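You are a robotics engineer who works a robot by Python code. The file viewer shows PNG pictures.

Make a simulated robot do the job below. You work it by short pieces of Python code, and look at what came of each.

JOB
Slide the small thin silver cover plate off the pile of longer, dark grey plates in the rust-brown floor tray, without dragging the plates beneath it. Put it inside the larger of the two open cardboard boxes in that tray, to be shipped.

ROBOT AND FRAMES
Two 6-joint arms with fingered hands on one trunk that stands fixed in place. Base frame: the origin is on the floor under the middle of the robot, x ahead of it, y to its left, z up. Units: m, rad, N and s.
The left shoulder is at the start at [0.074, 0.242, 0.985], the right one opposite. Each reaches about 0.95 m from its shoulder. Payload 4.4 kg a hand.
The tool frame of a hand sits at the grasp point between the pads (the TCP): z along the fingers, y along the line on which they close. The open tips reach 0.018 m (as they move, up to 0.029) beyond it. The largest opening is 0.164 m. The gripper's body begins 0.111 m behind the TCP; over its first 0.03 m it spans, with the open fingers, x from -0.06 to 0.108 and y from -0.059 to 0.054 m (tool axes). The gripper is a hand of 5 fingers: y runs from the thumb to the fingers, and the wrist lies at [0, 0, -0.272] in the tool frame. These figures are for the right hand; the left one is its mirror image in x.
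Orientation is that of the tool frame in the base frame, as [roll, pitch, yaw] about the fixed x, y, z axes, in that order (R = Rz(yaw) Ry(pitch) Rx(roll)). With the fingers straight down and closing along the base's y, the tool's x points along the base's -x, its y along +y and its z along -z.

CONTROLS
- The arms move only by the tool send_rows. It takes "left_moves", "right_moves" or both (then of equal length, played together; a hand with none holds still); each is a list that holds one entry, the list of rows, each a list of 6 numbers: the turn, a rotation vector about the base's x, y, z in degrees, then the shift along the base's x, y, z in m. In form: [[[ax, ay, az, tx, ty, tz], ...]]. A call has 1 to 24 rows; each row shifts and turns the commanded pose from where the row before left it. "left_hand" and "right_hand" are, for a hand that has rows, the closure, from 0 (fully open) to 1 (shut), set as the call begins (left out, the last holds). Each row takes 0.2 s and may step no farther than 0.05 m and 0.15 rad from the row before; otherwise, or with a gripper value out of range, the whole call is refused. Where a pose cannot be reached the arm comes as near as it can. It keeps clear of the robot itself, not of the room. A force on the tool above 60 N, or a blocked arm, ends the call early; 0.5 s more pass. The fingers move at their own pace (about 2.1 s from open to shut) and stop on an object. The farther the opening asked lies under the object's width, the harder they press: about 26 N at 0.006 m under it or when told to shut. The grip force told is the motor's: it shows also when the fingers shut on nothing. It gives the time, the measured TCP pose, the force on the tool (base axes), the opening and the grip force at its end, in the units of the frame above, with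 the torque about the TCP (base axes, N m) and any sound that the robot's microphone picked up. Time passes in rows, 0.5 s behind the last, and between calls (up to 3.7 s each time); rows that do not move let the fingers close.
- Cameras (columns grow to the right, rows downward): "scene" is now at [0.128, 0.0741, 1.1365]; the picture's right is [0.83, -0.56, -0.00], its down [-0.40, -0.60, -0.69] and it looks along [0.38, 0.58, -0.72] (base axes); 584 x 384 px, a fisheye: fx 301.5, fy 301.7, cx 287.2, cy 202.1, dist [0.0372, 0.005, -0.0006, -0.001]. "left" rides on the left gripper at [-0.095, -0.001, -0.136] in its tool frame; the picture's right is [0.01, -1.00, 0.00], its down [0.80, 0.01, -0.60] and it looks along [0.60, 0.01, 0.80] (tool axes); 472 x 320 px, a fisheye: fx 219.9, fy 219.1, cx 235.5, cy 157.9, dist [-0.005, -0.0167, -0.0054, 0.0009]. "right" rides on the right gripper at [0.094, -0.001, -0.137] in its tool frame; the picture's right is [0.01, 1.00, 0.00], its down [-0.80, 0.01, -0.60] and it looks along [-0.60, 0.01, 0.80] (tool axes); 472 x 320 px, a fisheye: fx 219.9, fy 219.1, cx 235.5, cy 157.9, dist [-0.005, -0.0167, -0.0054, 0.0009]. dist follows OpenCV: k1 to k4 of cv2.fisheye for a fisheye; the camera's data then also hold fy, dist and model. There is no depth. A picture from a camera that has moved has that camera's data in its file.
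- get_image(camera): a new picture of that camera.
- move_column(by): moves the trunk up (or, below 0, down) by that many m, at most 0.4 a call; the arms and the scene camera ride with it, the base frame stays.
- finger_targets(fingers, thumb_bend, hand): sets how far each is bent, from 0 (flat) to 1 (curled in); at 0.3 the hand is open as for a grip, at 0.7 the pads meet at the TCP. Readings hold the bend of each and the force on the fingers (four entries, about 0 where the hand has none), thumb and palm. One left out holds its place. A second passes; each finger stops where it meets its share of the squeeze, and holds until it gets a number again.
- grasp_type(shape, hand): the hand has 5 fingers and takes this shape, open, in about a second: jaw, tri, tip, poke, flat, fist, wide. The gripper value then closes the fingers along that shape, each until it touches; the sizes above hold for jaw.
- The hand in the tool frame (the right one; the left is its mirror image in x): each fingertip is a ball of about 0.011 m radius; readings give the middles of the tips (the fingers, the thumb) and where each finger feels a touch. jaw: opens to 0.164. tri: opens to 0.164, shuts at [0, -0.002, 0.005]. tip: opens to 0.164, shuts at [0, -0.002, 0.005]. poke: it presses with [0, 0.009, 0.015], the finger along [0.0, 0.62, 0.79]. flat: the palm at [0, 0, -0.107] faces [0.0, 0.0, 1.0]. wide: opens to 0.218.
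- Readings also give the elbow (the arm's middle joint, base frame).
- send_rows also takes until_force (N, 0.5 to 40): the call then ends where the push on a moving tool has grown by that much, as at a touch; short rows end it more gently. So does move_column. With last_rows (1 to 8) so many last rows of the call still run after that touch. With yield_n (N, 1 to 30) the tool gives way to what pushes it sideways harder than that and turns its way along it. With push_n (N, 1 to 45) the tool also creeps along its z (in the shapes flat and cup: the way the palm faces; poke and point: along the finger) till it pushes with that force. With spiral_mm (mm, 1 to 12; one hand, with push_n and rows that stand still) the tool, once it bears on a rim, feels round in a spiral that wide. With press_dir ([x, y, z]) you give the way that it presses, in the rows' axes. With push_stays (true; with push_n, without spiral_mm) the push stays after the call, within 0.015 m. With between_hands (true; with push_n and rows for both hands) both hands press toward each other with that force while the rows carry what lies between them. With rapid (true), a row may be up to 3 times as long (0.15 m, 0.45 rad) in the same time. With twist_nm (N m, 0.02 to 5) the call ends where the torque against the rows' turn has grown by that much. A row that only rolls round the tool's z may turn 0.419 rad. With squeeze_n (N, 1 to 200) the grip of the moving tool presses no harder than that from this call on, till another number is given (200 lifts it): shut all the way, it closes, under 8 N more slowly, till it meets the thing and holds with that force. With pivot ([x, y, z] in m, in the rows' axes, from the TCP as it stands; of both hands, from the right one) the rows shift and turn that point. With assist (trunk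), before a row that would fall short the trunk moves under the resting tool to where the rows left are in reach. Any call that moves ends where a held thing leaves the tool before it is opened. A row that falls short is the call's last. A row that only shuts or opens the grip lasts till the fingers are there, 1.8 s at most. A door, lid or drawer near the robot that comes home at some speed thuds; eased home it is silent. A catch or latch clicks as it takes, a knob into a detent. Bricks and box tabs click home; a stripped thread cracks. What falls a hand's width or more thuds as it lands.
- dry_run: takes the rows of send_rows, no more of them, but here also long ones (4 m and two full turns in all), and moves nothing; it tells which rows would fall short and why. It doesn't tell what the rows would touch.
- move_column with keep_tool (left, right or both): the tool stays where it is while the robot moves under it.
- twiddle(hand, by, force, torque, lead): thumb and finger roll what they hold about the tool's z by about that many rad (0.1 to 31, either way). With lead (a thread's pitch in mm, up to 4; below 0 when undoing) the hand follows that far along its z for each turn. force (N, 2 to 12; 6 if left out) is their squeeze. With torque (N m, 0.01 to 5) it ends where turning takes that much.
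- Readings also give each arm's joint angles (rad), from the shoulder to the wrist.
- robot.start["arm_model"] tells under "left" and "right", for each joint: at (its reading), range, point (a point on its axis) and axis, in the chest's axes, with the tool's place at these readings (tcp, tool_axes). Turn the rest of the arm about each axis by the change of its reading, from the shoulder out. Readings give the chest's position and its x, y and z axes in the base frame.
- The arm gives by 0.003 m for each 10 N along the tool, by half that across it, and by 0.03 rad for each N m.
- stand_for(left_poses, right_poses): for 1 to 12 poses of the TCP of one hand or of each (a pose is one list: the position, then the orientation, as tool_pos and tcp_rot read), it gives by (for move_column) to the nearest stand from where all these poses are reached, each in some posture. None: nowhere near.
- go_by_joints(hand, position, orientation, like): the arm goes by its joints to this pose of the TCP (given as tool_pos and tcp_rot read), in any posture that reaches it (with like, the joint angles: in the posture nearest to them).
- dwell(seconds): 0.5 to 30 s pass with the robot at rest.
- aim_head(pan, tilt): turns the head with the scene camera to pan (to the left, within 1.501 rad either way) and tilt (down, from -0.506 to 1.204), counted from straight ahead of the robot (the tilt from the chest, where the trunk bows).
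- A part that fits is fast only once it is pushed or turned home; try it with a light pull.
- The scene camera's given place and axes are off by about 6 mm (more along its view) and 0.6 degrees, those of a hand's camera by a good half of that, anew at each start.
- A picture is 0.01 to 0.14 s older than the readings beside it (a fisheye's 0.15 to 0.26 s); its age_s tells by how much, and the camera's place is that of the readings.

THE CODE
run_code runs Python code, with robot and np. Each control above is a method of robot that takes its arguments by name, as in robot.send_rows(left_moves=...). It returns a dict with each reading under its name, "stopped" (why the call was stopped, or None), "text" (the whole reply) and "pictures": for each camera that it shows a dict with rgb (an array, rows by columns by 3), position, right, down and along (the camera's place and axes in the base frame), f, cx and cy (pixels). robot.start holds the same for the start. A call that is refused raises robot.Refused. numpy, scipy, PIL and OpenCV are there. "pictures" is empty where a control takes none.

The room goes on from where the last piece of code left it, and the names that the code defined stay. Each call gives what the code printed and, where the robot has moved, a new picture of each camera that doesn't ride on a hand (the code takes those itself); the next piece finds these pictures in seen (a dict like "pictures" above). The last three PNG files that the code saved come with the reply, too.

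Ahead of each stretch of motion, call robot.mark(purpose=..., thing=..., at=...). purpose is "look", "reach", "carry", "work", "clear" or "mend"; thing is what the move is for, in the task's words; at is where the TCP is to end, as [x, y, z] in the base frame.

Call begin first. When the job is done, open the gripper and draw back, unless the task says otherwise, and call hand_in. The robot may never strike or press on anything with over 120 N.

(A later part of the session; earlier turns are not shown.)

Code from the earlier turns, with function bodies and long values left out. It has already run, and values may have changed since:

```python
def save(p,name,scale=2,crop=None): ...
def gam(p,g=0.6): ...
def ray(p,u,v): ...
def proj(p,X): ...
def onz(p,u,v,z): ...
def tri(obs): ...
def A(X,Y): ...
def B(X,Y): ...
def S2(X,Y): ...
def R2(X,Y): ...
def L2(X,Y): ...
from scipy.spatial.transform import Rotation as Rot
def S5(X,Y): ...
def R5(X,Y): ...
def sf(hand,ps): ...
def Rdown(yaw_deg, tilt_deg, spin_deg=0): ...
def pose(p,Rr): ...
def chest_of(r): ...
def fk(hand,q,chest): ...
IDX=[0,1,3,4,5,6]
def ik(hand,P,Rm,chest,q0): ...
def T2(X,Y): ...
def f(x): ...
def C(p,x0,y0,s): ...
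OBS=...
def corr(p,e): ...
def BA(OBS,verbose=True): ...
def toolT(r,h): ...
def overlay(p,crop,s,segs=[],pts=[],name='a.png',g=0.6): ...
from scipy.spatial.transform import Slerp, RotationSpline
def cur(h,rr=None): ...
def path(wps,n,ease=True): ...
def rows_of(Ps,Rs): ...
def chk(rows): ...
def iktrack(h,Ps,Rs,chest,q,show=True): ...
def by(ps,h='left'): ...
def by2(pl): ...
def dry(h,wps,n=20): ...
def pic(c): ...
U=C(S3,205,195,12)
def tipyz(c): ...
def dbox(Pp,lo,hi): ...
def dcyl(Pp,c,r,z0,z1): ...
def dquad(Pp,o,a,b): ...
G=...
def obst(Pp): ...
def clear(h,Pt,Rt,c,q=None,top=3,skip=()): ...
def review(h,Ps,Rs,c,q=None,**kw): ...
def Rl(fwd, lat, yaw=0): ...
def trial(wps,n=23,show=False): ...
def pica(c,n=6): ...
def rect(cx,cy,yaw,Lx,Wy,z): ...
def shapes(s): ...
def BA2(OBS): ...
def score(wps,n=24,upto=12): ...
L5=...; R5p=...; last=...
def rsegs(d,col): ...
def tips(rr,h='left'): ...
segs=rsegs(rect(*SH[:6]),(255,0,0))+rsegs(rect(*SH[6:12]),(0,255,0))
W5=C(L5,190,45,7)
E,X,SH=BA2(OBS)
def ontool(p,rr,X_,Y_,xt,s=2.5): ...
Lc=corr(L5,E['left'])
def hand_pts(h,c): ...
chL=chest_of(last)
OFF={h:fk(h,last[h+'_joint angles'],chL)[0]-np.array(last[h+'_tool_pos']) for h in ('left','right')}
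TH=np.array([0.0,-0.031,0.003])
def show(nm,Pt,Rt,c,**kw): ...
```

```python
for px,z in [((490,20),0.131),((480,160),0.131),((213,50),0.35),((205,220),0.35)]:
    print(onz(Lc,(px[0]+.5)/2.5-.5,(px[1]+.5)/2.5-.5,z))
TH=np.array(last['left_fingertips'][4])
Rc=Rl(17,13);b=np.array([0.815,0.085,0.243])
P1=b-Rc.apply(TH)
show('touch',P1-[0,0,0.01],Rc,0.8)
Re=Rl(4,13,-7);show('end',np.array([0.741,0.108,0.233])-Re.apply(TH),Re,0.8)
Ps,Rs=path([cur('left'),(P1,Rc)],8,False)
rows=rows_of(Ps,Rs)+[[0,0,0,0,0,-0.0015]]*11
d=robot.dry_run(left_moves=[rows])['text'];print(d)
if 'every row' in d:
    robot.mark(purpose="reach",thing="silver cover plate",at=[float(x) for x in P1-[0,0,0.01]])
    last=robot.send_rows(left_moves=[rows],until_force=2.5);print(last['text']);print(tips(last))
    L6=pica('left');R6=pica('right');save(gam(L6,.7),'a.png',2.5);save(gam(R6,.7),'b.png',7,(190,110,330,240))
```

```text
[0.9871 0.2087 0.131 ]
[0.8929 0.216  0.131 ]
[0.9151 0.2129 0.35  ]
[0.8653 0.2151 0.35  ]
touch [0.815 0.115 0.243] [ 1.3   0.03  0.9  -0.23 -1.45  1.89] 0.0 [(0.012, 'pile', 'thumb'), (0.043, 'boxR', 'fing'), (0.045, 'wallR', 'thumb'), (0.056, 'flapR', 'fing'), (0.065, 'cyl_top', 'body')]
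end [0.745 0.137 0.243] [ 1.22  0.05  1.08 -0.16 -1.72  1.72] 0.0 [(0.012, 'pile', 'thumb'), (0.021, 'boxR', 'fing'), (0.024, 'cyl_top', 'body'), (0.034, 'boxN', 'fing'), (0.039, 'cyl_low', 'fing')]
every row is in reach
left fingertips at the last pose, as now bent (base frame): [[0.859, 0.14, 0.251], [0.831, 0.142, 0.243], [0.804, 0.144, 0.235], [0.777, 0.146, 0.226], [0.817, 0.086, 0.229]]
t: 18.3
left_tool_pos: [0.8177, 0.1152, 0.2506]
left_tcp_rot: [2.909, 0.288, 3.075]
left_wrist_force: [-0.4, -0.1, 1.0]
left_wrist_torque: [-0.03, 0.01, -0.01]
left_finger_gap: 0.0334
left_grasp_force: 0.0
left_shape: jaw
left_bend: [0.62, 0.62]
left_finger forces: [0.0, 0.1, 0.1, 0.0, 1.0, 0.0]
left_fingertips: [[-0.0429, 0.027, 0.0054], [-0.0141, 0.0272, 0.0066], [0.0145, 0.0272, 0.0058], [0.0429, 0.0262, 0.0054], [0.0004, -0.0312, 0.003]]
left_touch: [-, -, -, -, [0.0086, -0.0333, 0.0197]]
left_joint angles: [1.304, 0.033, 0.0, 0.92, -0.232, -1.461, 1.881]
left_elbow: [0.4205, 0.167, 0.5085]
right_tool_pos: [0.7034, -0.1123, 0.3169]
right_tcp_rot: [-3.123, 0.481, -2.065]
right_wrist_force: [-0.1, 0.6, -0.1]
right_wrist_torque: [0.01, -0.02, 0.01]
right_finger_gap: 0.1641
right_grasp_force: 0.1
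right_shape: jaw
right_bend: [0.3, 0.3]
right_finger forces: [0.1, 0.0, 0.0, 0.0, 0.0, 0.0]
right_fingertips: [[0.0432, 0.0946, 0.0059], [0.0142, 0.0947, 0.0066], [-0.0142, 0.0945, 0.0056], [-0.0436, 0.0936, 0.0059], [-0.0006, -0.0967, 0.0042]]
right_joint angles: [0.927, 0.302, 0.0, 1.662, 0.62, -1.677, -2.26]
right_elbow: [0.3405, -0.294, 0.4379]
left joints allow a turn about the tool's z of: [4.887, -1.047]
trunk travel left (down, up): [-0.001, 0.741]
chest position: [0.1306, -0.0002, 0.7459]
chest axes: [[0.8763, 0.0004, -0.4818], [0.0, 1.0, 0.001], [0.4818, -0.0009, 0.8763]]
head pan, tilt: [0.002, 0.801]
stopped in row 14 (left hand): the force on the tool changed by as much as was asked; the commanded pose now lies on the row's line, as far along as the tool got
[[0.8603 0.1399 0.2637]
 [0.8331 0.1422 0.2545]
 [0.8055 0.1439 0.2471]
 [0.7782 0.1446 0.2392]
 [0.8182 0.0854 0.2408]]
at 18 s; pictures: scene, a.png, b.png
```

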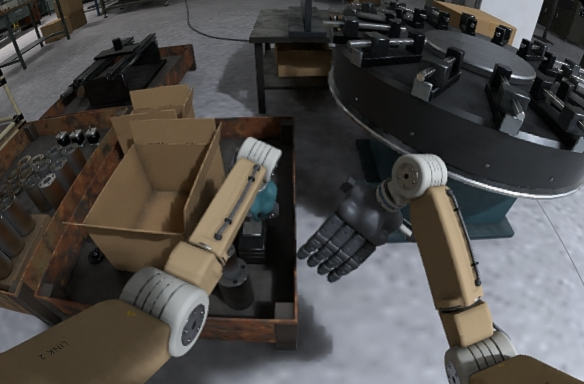

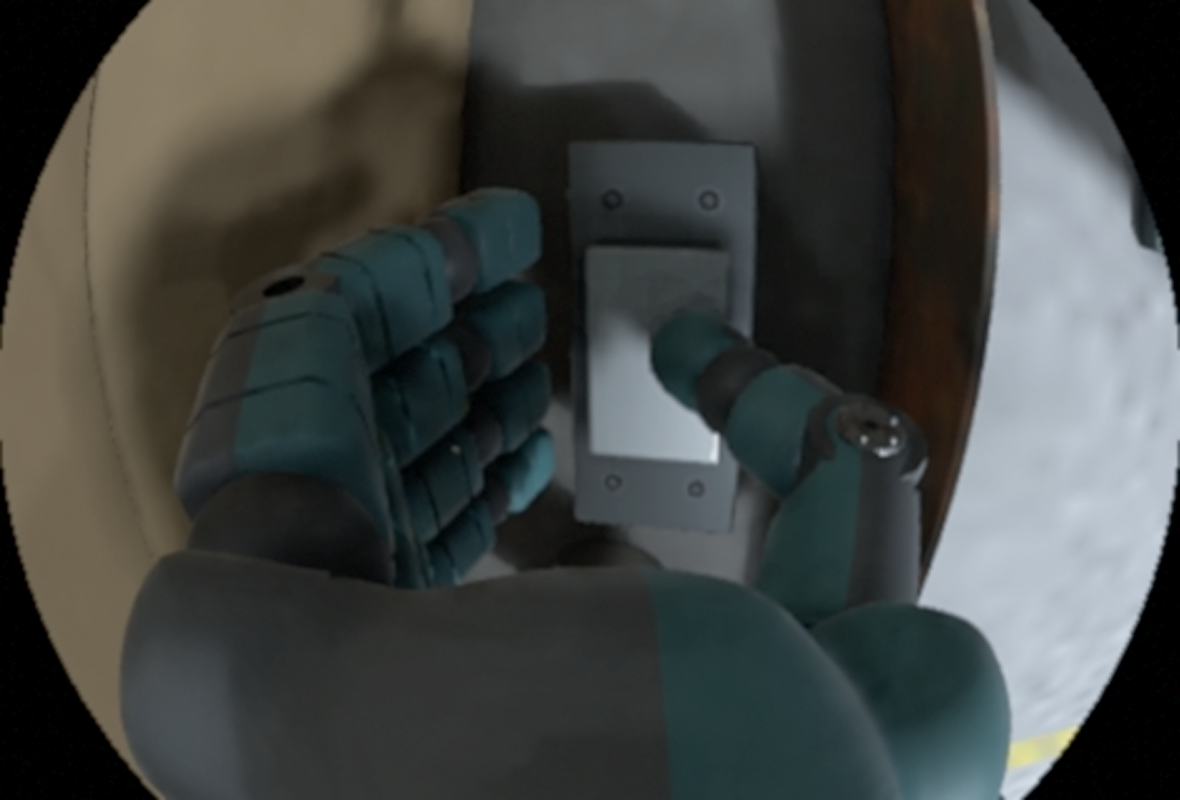

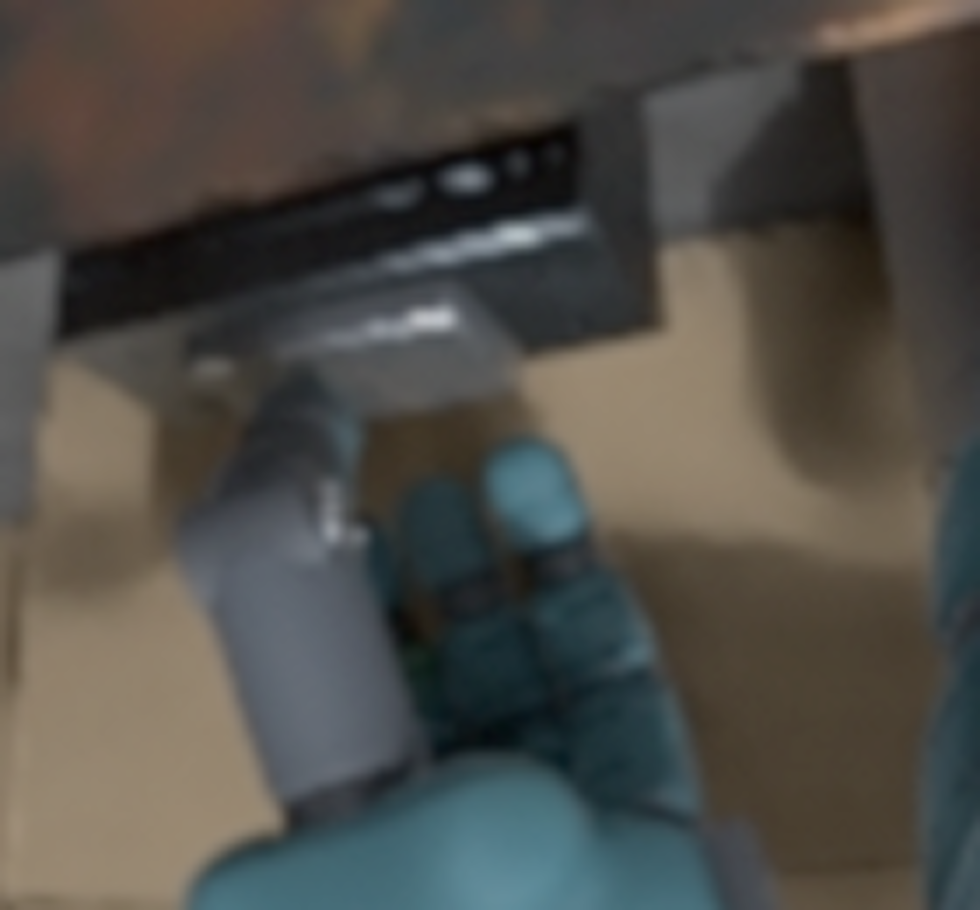

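```python
CT=np.array([0.005,-0.033,0.0195])
P0,R0=cur('left');c0=P0+R0.apply(CT);print(c0)
def slide_rows(P0,R0,dxy,R1,n):
    c0=P0+R0.apply(CT);t=np.linspace(0,1,n+1);Rs=Slerp([0,1],Rot.concatenate([R0,R1]))(t)
    Ps=c0+np.outer(t,[dxy[0],dxy[1],0])-Rs.apply(CT);return Ps,Rs
Ps,Rs=slide_rows(P0,R0,(-0.040,0.0135),Rl(10,13,-4),12)
rows=[[0.]*6]*2+rows_of(Ps,Rs)
d=robot.dry_run(left_moves=[rows])['text'];print(d)
if 'every row' in d:
    robot.mark(purpose="work",thing="silver cover plate, slid along the pile",at=[float(x) for x in Ps[-1]])
    last=robot.send_rows(left_moves=[rows],push_n=5,press_dir=[0,0,-1]);print(last['text']);print(tips(last))
    L7=pica('left');R7=pica('right')
    segs=rsegs(rect(*SH[:6]),(255,0,0))+rsegs(rect(*SH[6:12]),(0,255,0))
    pts=[(X[k],(0,255,255)) for k in ('h_fl','h_fr','h_nl','h_nr')]
    overlay(corr(L7,E['left']),(170,20,340,230),6,segs,pts,'a.png',0.6)
    overlay(corr(L6,E['left']),(170,20,340,230),6,segs,pts,'c.png',0.6)
    overlay(corr(R7,E['right']),(190,110,330,240),7,segs,[],'b.png',0.7)
```

```text
[0.8186 0.0875 0.2237]
every row is in reach
left fingertips at the last pose, as now bent (base frame): [[0.825, 0.151, 0.258], [0.797, 0.155, 0.253], [0.769, 0.158, 0.248], [0.741, 0.161, 0.243], [0.778, 0.099, 0.24]]
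t: 21.6
left_tool_pos: [0.7823, 0.1263, 0.2496]
left_tcp_rot: [2.916, 0.178, 3.034]
left_wrist_force: [1.2, -1.9, 5.4]
left_wrist_torque: [-0.16, 0.03, 0.02]
left_finger_gap: 0.0331
left_grasp_force: 0.0
left_shape: jaw
left_bend: [0.62, 0.62]
left_finger forces: [0.0, 0.0, 0.0, 0.1, 5.5, 0.0]
left_fingertips: [[-0.0429, 0.027, 0.0054], [-0.0141, 0.0272, 0.0066], [0.0145, 0.0272, 0.0058], [0.0429, 0.0262, 0.0054], [-0.0001, -0.0303, 0.0037]]
left_touch: [-, -, -, -, [0.0089, -0.034, 0.02]]
left_joint angles: [1.253, 0.045, 0.0, 1.026, -0.188, -1.602, 1.785]
left_elbow: [0.4125, 0.177, 0.4961]
right_tool_pos: [0.7034, -0.1124, 0.317]
right_tcp_rot: [-3.123, 0.481, -2.065]
right_wrist_force: [0.3, -0.1, -0.1]
right_wrist_torque: [0.05, 0.03, 0.03]
right_finger_gap: 0.1641
right_grasp_force: 0.1
right_shape: jaw
right_bend: [0.3, 0.3]
right_finger forces: [0.0, 0.0, 0.0, 0.1, 0.0, 0.1]
right_fingertips: [[0.0432, 0.0946, 0.0059], [0.0142, 0.0947, 0.0066], [-0.0142, 0.0945, 0.0056], [-0.0436, 0.0936, 0.0059], [-0.0006, -0.0967, 0.0042]]
right_joint angles: [0.927, 0.302, 0.0, 1.66, 0.62, -1.677, -2.262]
right_elbow: [0.3405, -0.294, 0.4379]
left joints allow a turn about the tool's z of: [4.712, -1.222]
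trunk travel left (down, up): [-0.001, 0.741]
chest position: [0.1302, -0.0002, 0.746]
chest axes: [[0.8766, 0.0004, -0.4812], [0.0, 1.0, 0.0009], [0.4812, -0.0008, 0.8766]]
head pan, tilt: [0.002, 0.801]
[[0.8271 0.1491 0.258 ]
 [0.7992 0.1526 0.2518]
 [0.771  0.1555 0.2475]
 [0.7431 0.1574 0.2426]
 [0.7811 0.0976 0.2394]]
at 22 s; pictures: scene, a.png, c.png, b.png
```

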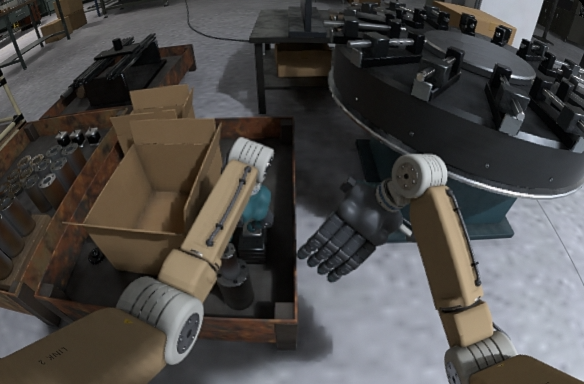

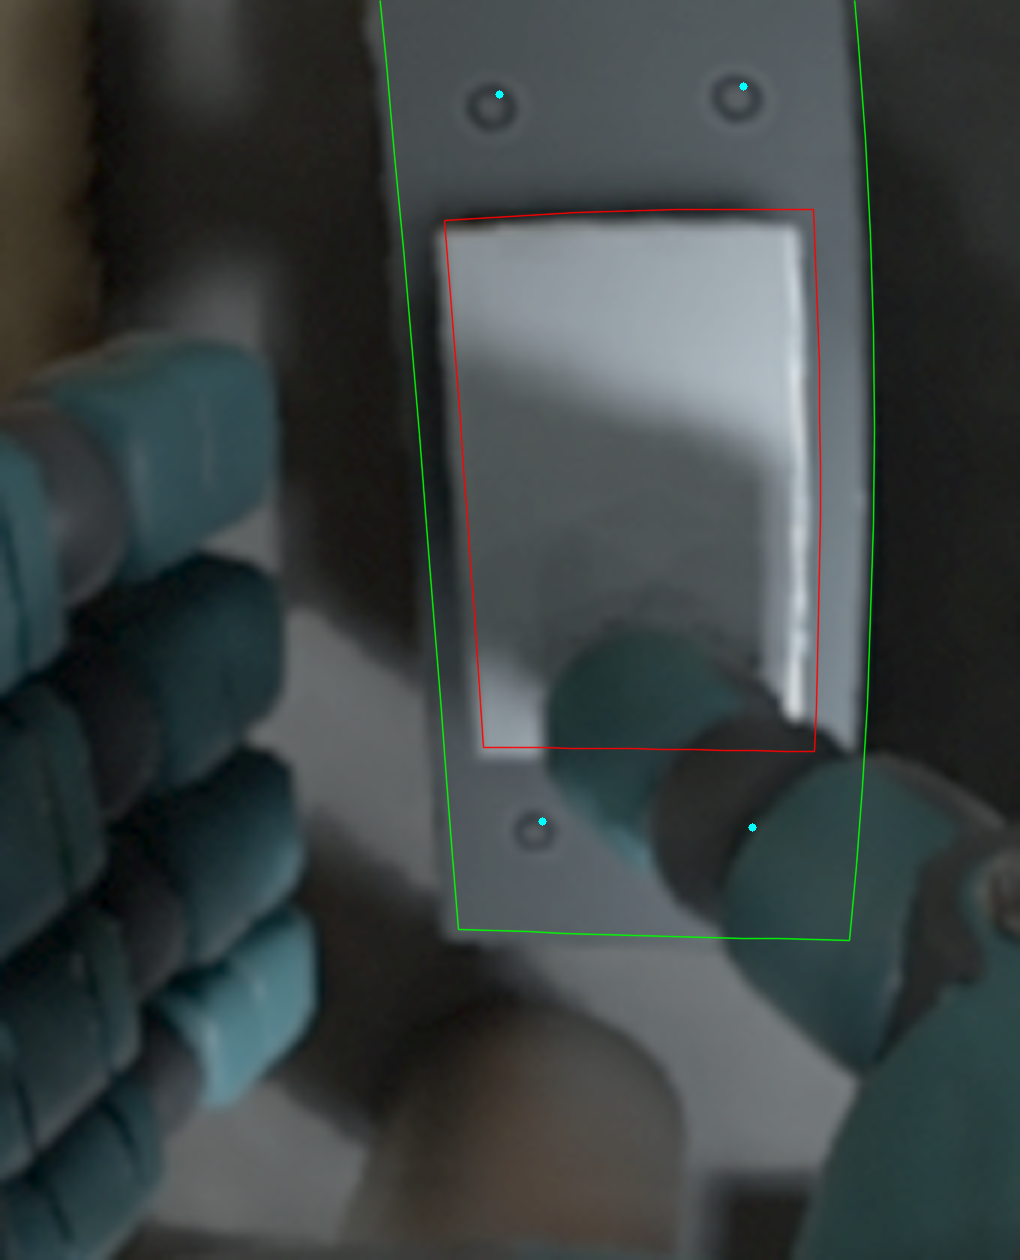

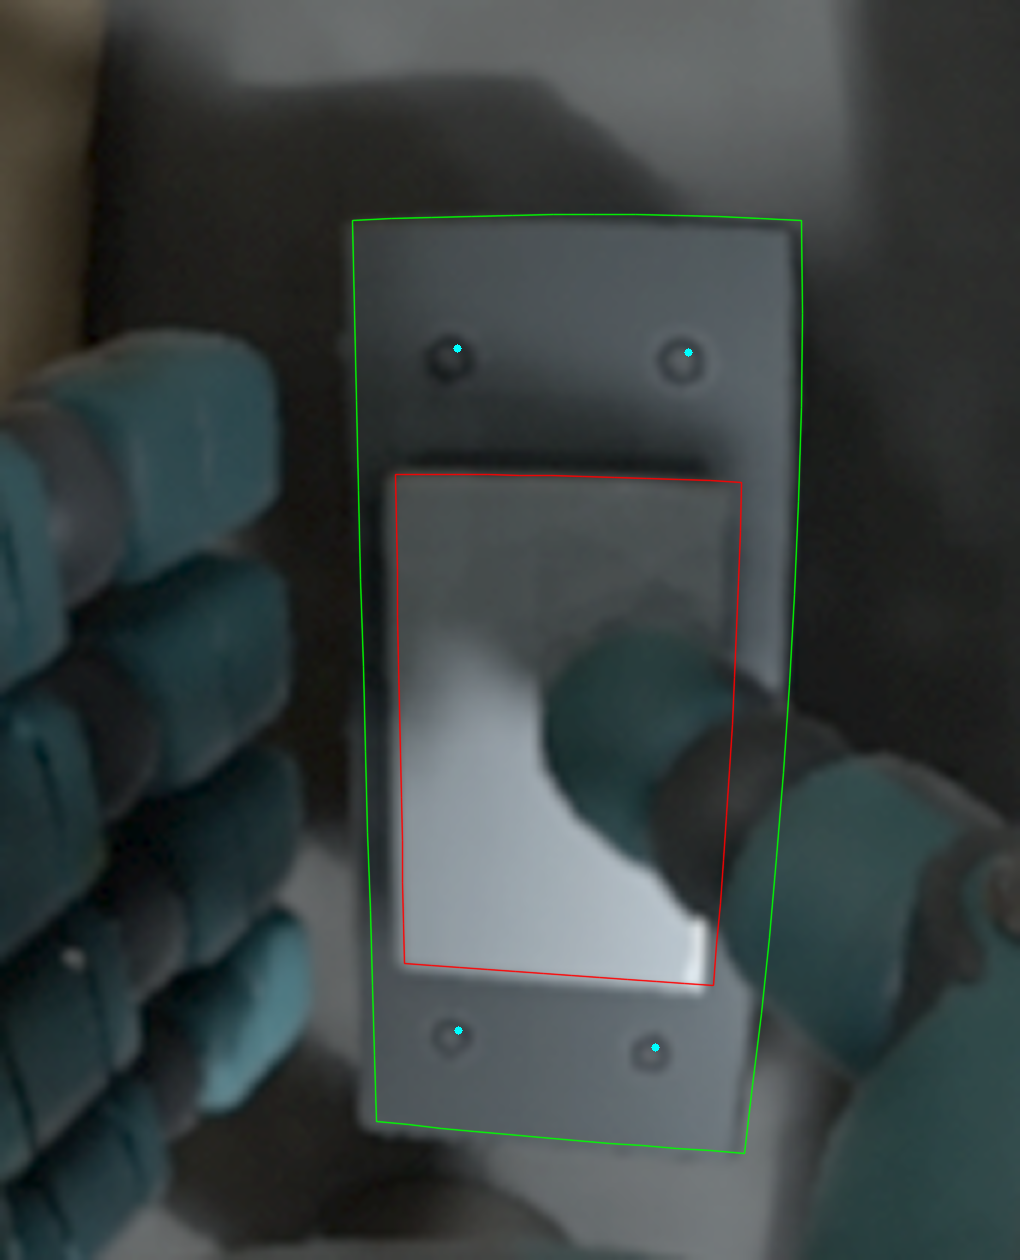

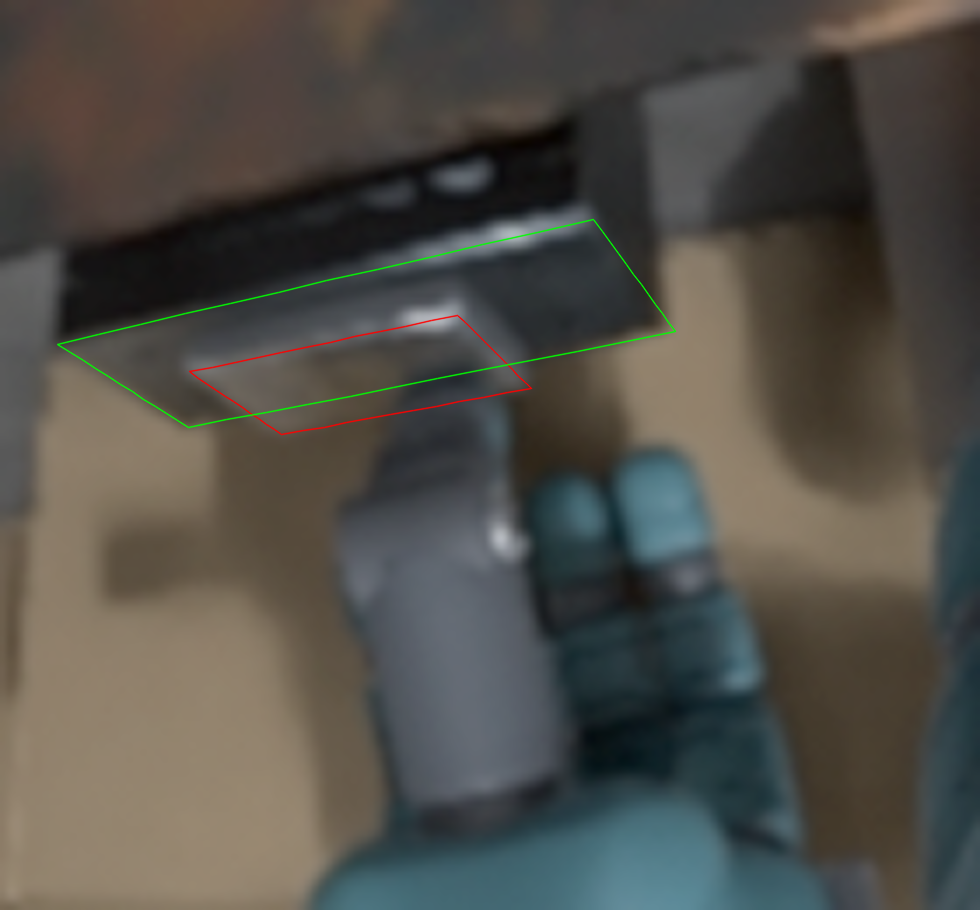

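```python
W7=C(L7,170,20,6);Lc7=corr(L7,E['left'])
def oz(p,o,z): return onz(p,o[1],o[2],z)
for nm,px,z in [('fl',(437,230),0.2225),('fr',(800,226),0.2225),('nl',(477,757),0.2225),('r',(806,700),0.2225),('pnl',(443,938),0.2105),('hfl',(492,107),0.2105),('hfr',(737,98),0.2105),('hnl',(535,832),0.2105),('pr',(857,745),0.2105),('pl',(420,650),0.2105)]:
    print(nm,oz(Lc7,W7(*px),z))
P,T=toolT(last,'left');print('touch',P+T@[0.0089,-0.034,0.02])
for t in (6,8,10,12):
    show(t,np.array([0.803,0.1065,0.233]),Rl(t,0),0.55)
    print(dry('left',[(np.array([0.803,0.1065,0.233]),Rl(t,0))],4))
for t,y,x,yaw in [(8,0.13,0.742,0),(8,0.13,0.742,-6),(8,0.135,0.742,0),(8,0.135,0.735,0)]:
    show((t,y,x,yaw),np.array([x,y,0.233]),Rl(t,0,yaw),0.7)
```

```text
fl [0.8461 0.1241 0.2225]
fr [0.8451 0.075  0.2225]
nl [0.7671 0.1241 0.2225]
r [0.7769 0.0745 0.2225]
pnl [0.7275 0.1345 0.2105]
hfl [0.8643 0.1169 0.2105]
hfr [0.8641 0.082  0.2105]
hnl [0.7486 0.1174 0.2105]
pr [0.7651 0.0651 0.2105]
pl [0.7805 0.1344 0.2105]
touch [0.7753 0.0982 0.2214]
6 [0.803 0.106 0.233] [ 1.41  0.14  0.7   0.14 -1.47  1.85] 0.0 [(0.011, 'pile', 'thumb'), (0.035, 'boxR', 'fing'), (0.041, 'flapR', 'body'), (0.046, 'wallR', 'thumb'), (0.079, 'cyl_low', 'fing')]
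every row is in reach
8 [0.803 0.106 0.233] [ 1.36  0.13  0.79  0.12 -1.47  1.85] 0.0 [(0.011, 'pile', 'thumb'), (0.035, 'boxR', 'fing'), (0.041, 'flapR', 'body'), (0.046, 'wallR', 'thumb'), (0.074, 'cyl_top', 'body')]
every row is in reach
10 [0.803 0.106 0.233] [ 1.32  0.12  0.86  0.1  -1.47  1.86] 0.0 [(0.011, 'pile', 'thumb'), (0.035, 'boxR', 'fing'), (0.041, 'flapR', 'body'), (0.046, 'wallR', 'thumb'), (0.069, 'cyl_top', 'body')]
every row is in reach
12 [0.803 0.106 0.233] [ 1.29  0.12  0.92  0.08 -1.46  1.86] 0.0 [(0.011, 'pile', 'thumb'), (0.035, 'boxR', 'fing'), (0.041, 'flapR', 'body'), (0.046, 'wallR', 'thumb'), (0.063, 'cyl_top', 'body')]
every row is in reach
(8, 0.13, 0.742, 0) [0.742 0.13  0.233] [ 1.12  0.12  1.21  0.09 -1.66  1.84] 0.0 [(0.009, 'pile', 'thumb'), (0.013, 'cyl_top', 'body'), (0.017, 'boxR', 'fing'), (0.022, 'flapR', 'body'), (0.028, 'boxN', 'fing')]
(8, 0.13, 0.742, -6) [0.742 0.13  0.233] [ 1.12  0.13  1.21  0.11 -1.66  1.74] 0.0 [(0.009, 'pile', 'thumb'), (0.013, 'cyl_top', 'body'), (0.017, 'boxR', 'fing'), (0.024, 'flapR', 'body'), (0.027, 'boxN', 'fing')]
(8, 0.135, 0.742, 0) [0.742 0.135 0.233] [ 1.12  0.13  1.22  0.09 -1.67  1.84] 0.0 [(0.009, 'pile', 'thumb'), (0.012, 'boxR', 'fing'), (0.013, 'cyl_top', 'body'), (0.017, 'flapR', 'body'), (0.024, 'boxN', 'fing')]
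(8, 0.135, 0.735, 0) [0.735 0.135 0.233] [ 1.1   0.13  1.25  0.09 -1.68  1.84] 0.0 [(0.006, 'cyl_top', 'body'), (0.009, 'pile', 'thumb'), (0.013, 'boxR', 'fing'), (0.017, 'flapR', 'body'), (0.021, 'boxN', 'fing')]
at 22 s; pictures: scene
```

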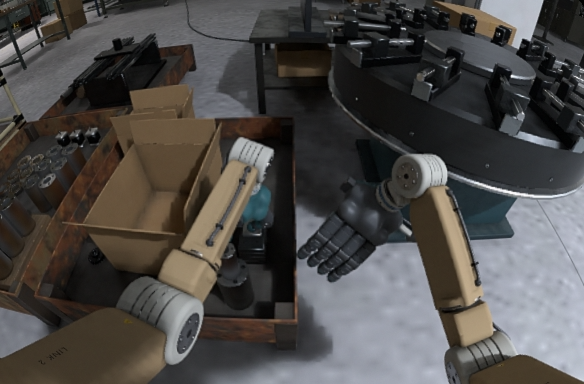

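```python
P0,R0=cur('left');Rg=Rl(2.5,0);Pg=np.array([0.8055,0.1008,0.234])
Ps,Rs=path([(P0,R0),(P0+[0.001,-0.001,0.009],R0),(np.array([0.8045,0.102,0.256]),Rg),(Pg,Rg)],13)
review('left',Ps,Rs,np.clip(0.8-0.09*np.arange(14),0.58,1),top=2)
rows=rows_of(Ps,Rs);print(chk(rows))
d=robot.dry_run(left_moves=[rows])['text'];print(d)
if 'every row' in d:
    robot.mark(purpose="reach",thing="silver cover plate, by its edges",at=[float(x) for x in Pg])
    last=robot.send_rows(left_moves=[rows],left_hand=0.58,until_force=4);print(last['text']);print(tips(last))
    L8=pica('left');R8=pica('right')
    segs=rsegs(rect(*SH[:6]),(255,0,0))+rsegs(rect(*SH[6:12]),(0,255,0))
    overlay(corr(L8,E['left']),(150,40,340,230),6,segs,pts,'a.png',0.6)
    save(gam(R8,.6),'b.png',10,(190,110,310,220))
```

```text
0 [0.782 0.126 0.25 ] [ 1.26  0.05  1.01 -0.18 -1.6   1.79] 0.0 [(0.019, 'pile', 'thumb'), (0.031, 'boxR', 'fing')]
1 [0.783 0.126 0.254] [ 1.27  0.05  1.02 -0.18 -1.61  1.79] 0.0 [(0.022, 'pile', 'thumb'), (0.03, 'boxR', 'fing')]
2 [0.783 0.125 0.259] [ 1.27  0.05  1.02 -0.18 -1.62  1.79] 0.0 [(0.025, 'pile', 'thumb'), (0.03, 'boxR', 'fing')]
3 [0.785 0.124 0.259] [ 1.29  0.06  1.   -0.14 -1.62  1.8 ] 0.0 [(0.025, 'pile', 'thumb'), (0.03, 'boxR', 'fing')]
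4 [0.787 0.121 0.258] [ 1.31  0.08  0.96 -0.1  -1.62  1.81] 0.0 [(0.026, 'pile', 'thumb'), (0.031, 'boxR', 'fing')]
5 [0.791 0.117 0.258] [ 1.34  0.09  0.9  -0.05 -1.61  1.82] 0.0 [(0.028, 'pile', 'thumb'), (0.034, 'boxR', 'fing')]
6 [0.795 0.113 0.258] [ 1.38  0.11  0.84  0.01 -1.59  1.83] 0.0 [(0.029, 'pile', 'thumb'), (0.037, 'boxR', 'fing')]
7 [0.799 0.108 0.258] [ 1.42  0.12  0.76  0.06 -1.57  1.84] 0.0 [(0.03, 'pile', 'thumb'), (0.039, 'boxR', 'fing')]
8 [0.802 0.104 0.257] [ 1.46  0.13  0.68  0.11 -1.54  1.84] 0.0 [(0.032, 'pile', 'thumb'), (0.04, 'boxR', 'fing')]
9 [0.804 0.102 0.256] [ 1.5   0.15  0.61  0.16 -1.52  1.84] 0.0 [(0.031, 'pile', 'fing'), (0.04, 'boxR', 'fing')]
10 [0.805 0.102 0.253] [ 1.51  0.15  0.57  0.17 -1.5   1.84] 0.0 [(0.027, 'pile', 'fing'), (0.04, 'boxR', 'fing')]
11 [0.805 0.101 0.246] [ 1.52  0.15  0.53  0.17 -1.46  1.84] 0.0 [(0.02, 'pile', 'fing'), (0.041, 'boxR', 'fing')]
12 [0.805 0.101 0.239] [ 1.53  0.15  0.48  0.17 -1.43  1.83] 0.0 [(0.014, 'pile', 'fing'), (0.041, 'boxR', 'fing')]
13 [0.806 0.101 0.234] [ 1.54  0.15  0.45  0.18 -1.4   1.83] 0.0 [(0.011, 'pile', 'fing'), (0.041, 'boxR', 'fing')]
(13, np.float64(0.0075), np.float64(0.042))
every row is in reach
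left fingertips at the last pose, as now bent (base frame): [[0.847, 0.13, 0.227], [0.818, 0.13, 0.226], [0.79, 0.13, 0.225], [0.761, 0.13, 0.224], [0.803, 0.072, 0.227]]
t: 25.0
left_tool_pos: [0.8026, 0.1034, 0.2318]
left_tcp_rot: [3.133, 0.029, 3.134]
left_wrist_force: [-0.7, -0.4, -0.2]
left_wrist_torque: [-0.02, 0.01, -0.02]
left_finger_gap: 0.0698
left_grasp_force: 0.0
left_shape: jaw
left_bend: [0.53, 0.53]
left_finger forces: [0.1, 0.0, 0.0, 0.0, 0.0, 0.1]
left_fingertips: [[-0.0428, 0.0461, 0.006], [-0.0142, 0.0457, 0.006], [0.014, 0.046, 0.006], [0.0428, 0.0458, 0.0059], [0.0, -0.0501, 0.003]]
left_joint angles: [1.541, 0.143, 0.0, 0.443, 0.168, -1.407, 1.822]
left_elbow: [0.4792, 0.178, 0.583]
right_tool_pos: [0.7035, -0.1122, 0.3171]
right_tcp_rot: [-3.123, 0.481, -2.065]
right_wrist_force: [0.4, -0.2, 0.2]
right_wrist_torque: [0.01, 0.04, 0.01]
right_finger_gap: 0.1641
right_grasp_force: 0.0
right_shape: jaw
right_bend: [0.3, 0.3]
right_finger forces: [0.0, 0.0, 0.0, 0.1, 0.0, 0.1]
right_fingertips: [[0.0432, 0.0946, 0.0059], [0.0142, 0.0947, 0.0066], [-0.0142, 0.0945, 0.0056], [-0.0436, 0.0936, 0.0059], [-0.0006, -0.0967, 0.0042]]
right_joint angles: [0.925, 0.302, 0.0, 1.663, 0.62, -1.679, -2.26]
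right_elbow: [0.3405, -0.294, 0.4379]
left joints allow a turn about the tool's z of: [4.712, -1.222]
trunk travel left (down, up): [0.0, 0.741]
chest position: [0.131, -0.0001, 0.7459]
chest axes: [[0.8761, 0.0004, -0.4822], [0.0, 1.0, 0.0008], [0.4822, -0.0007, 0.8761]]
head pan, tilt: [0.002, 0.801]
[[0.8459 0.1492 0.2274]
 [0.8173 0.149  0.2266]
 [0.7891 0.1496 0.2258]
 [0.7603 0.1496 0.2251]
 [0.8023 0.0533 0.2284]]
at 25 s; pictures: scene, a.png, b.png
```

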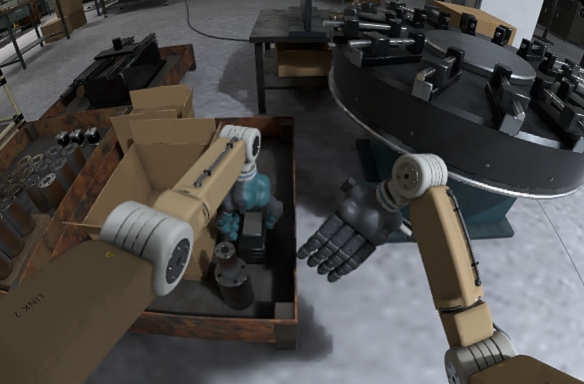

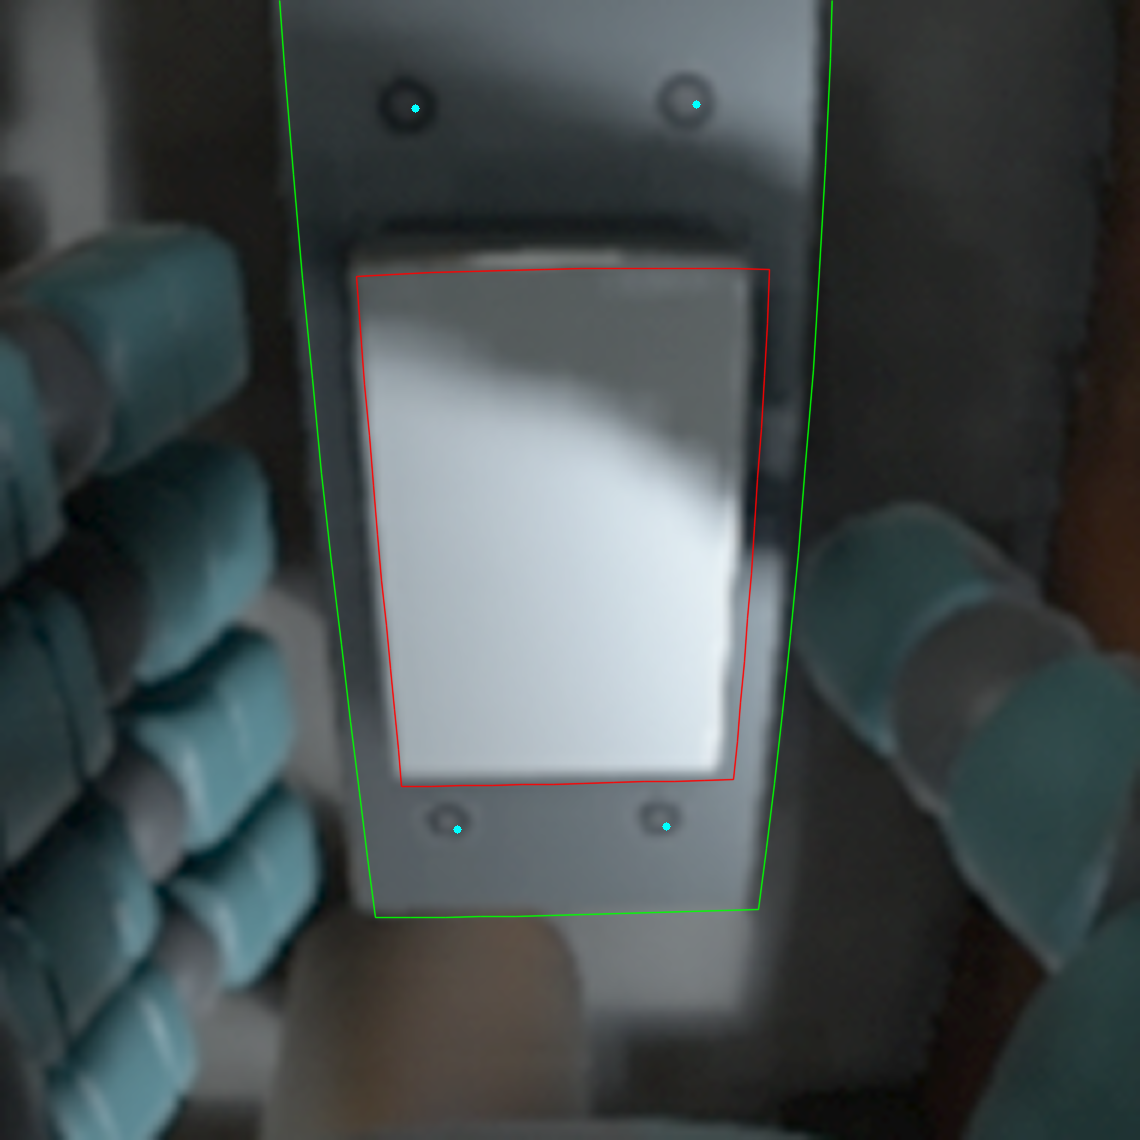

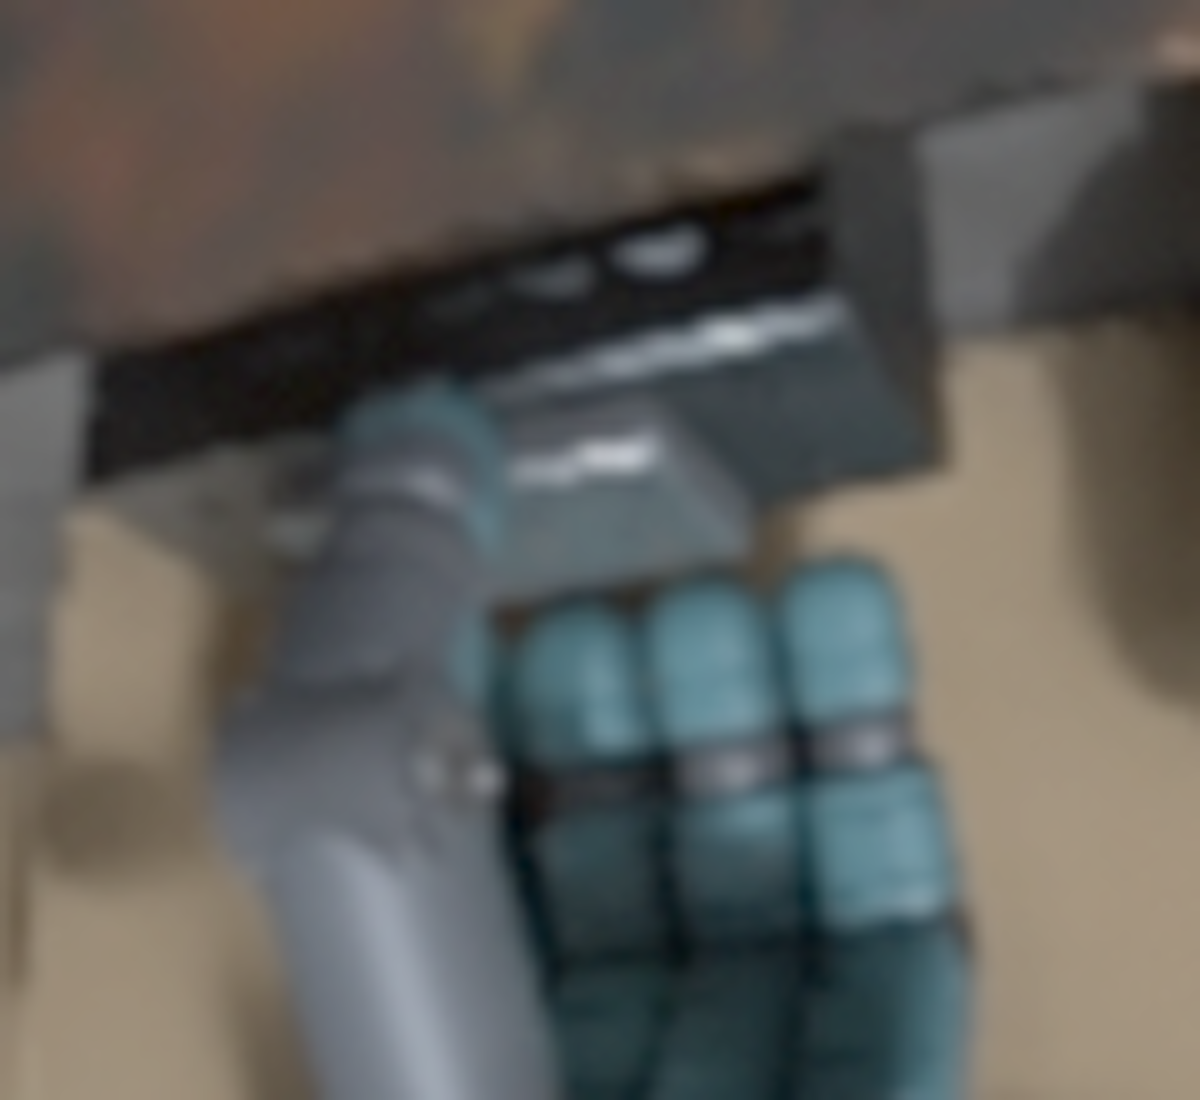

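```python
Rc8=corr(R8,E['right']);W8=C(R8,190,110,10);Lc8=corr(L8,E['left'])
def oy(p,o,y):
    a,d=ray(p,o[1],o[2]);return a+d*(y-a[1])/d[1]
for nm,px,ys in [('rear tip',(845,555),(0.138,0.15,0.158)),('2nd tip',(710,573),(0.138,0.15,0.158)),('thumb tip',(430,378),(0.045,0.051,0.064)),('pile nl',(948,468),(0.134,)),('plate nl top',(748,555),(0.124,)),('plate nl bot',(752,505),(0.124,)),('pile nr',(845,298),(0.065,)),('plate nr',(660,445),(0.0745,))]:
    print(nm,[oy(Rc8,W8(*px),y) for y in ys])
W8l=C(L8,150,40,6)
for nm,px,z in [('fl',(350,262),0.222),('fr',(750,262),0.222),('nl',(397,780),0.222),('nr',(717,773),0.222),('pnl',(357,908),0.21),('pnr',(748,903),0.21),('hfl',(407,105),0.21),('hfr',(686,100),0.21),('hnl',(448,820),0.21),('hnr',(659,818),0.21)]:
    print(nm,oz(Lc8,W8l(*px),z))
segs=[(np.array([0.6,y,0.233]),np.array([0.95,y,0.233]),c) for y,c in ((-0.009,(255,255,0)),(-0.02,(0,255,255)))]
segs+=[(np.array([0.6,-0.009,0.13]),np.array([0.95,-0.009,0.13]),(255,0,255))]
th=np.linspace(0,2*np.pi,25)
for z,rr in ((0.13,0.043),(0.274,0.043)):
    cp=np.stack([G['cyl'][0]+rr*np.cos(th),G['cyl'][1]+rr*np.sin(th),0*th+z],1);segs+=[(cp[i],cp[i+1],(0,255,0)) for i in range(24)]
overlay(Lc8,(0,0,472,320),2.8,segs,[(t,(255,0,0)) for t in tips(last)],'a.png',0.55)
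S8=pica('scene');save(gam(S8),'b.png',8,(195,125,315,315))
```

```text
rear tip [array([0.756 , 0.138 , 0.2187]), array([0.7598, 0.15  , 0.2132]), array([0.7624, 0.158 , 0.2096])]
2nd tip [array([0.7848, 0.138 , 0.2171]), array([0.7896, 0.15  , 0.2116]), array([0.7928, 0.158 , 0.2079])]
thumb tip [array([0.7977, 0.045 , 0.2145]), array([0.8012, 0.051 , 0.2107]), array([0.8087, 0.064 , 0.2026])]
pile nl [array([0.7325, 0.134 , 0.2064])]
plate nl top [array([0.7711, 0.124 , 0.2213])]
plate nl bot [array([0.7699, 0.124 , 0.2109])]
pile nr [array([0.7295, 0.065 , 0.2055])]
plate nr [array([0.7681, 0.0745, 0.2205])]
fl [0.8493 0.1238 0.222 ]
fr [0.8483 0.0755 0.222 ]
nl [0.77   0.1238 0.222 ]
nr [0.77   0.0757 0.222 ]
pnl [0.7318 0.135  0.21  ]
pnr [0.731  0.0659 0.21  ]
hfl [0.8667 0.1169 0.21  ]
hfr [0.8667 0.0822 0.21  ]
hnl [0.7519 0.1177 0.21  ]
hnr [0.7513 0.0827 0.21  ]
at 25 s; pictures: a.png, b.png
```

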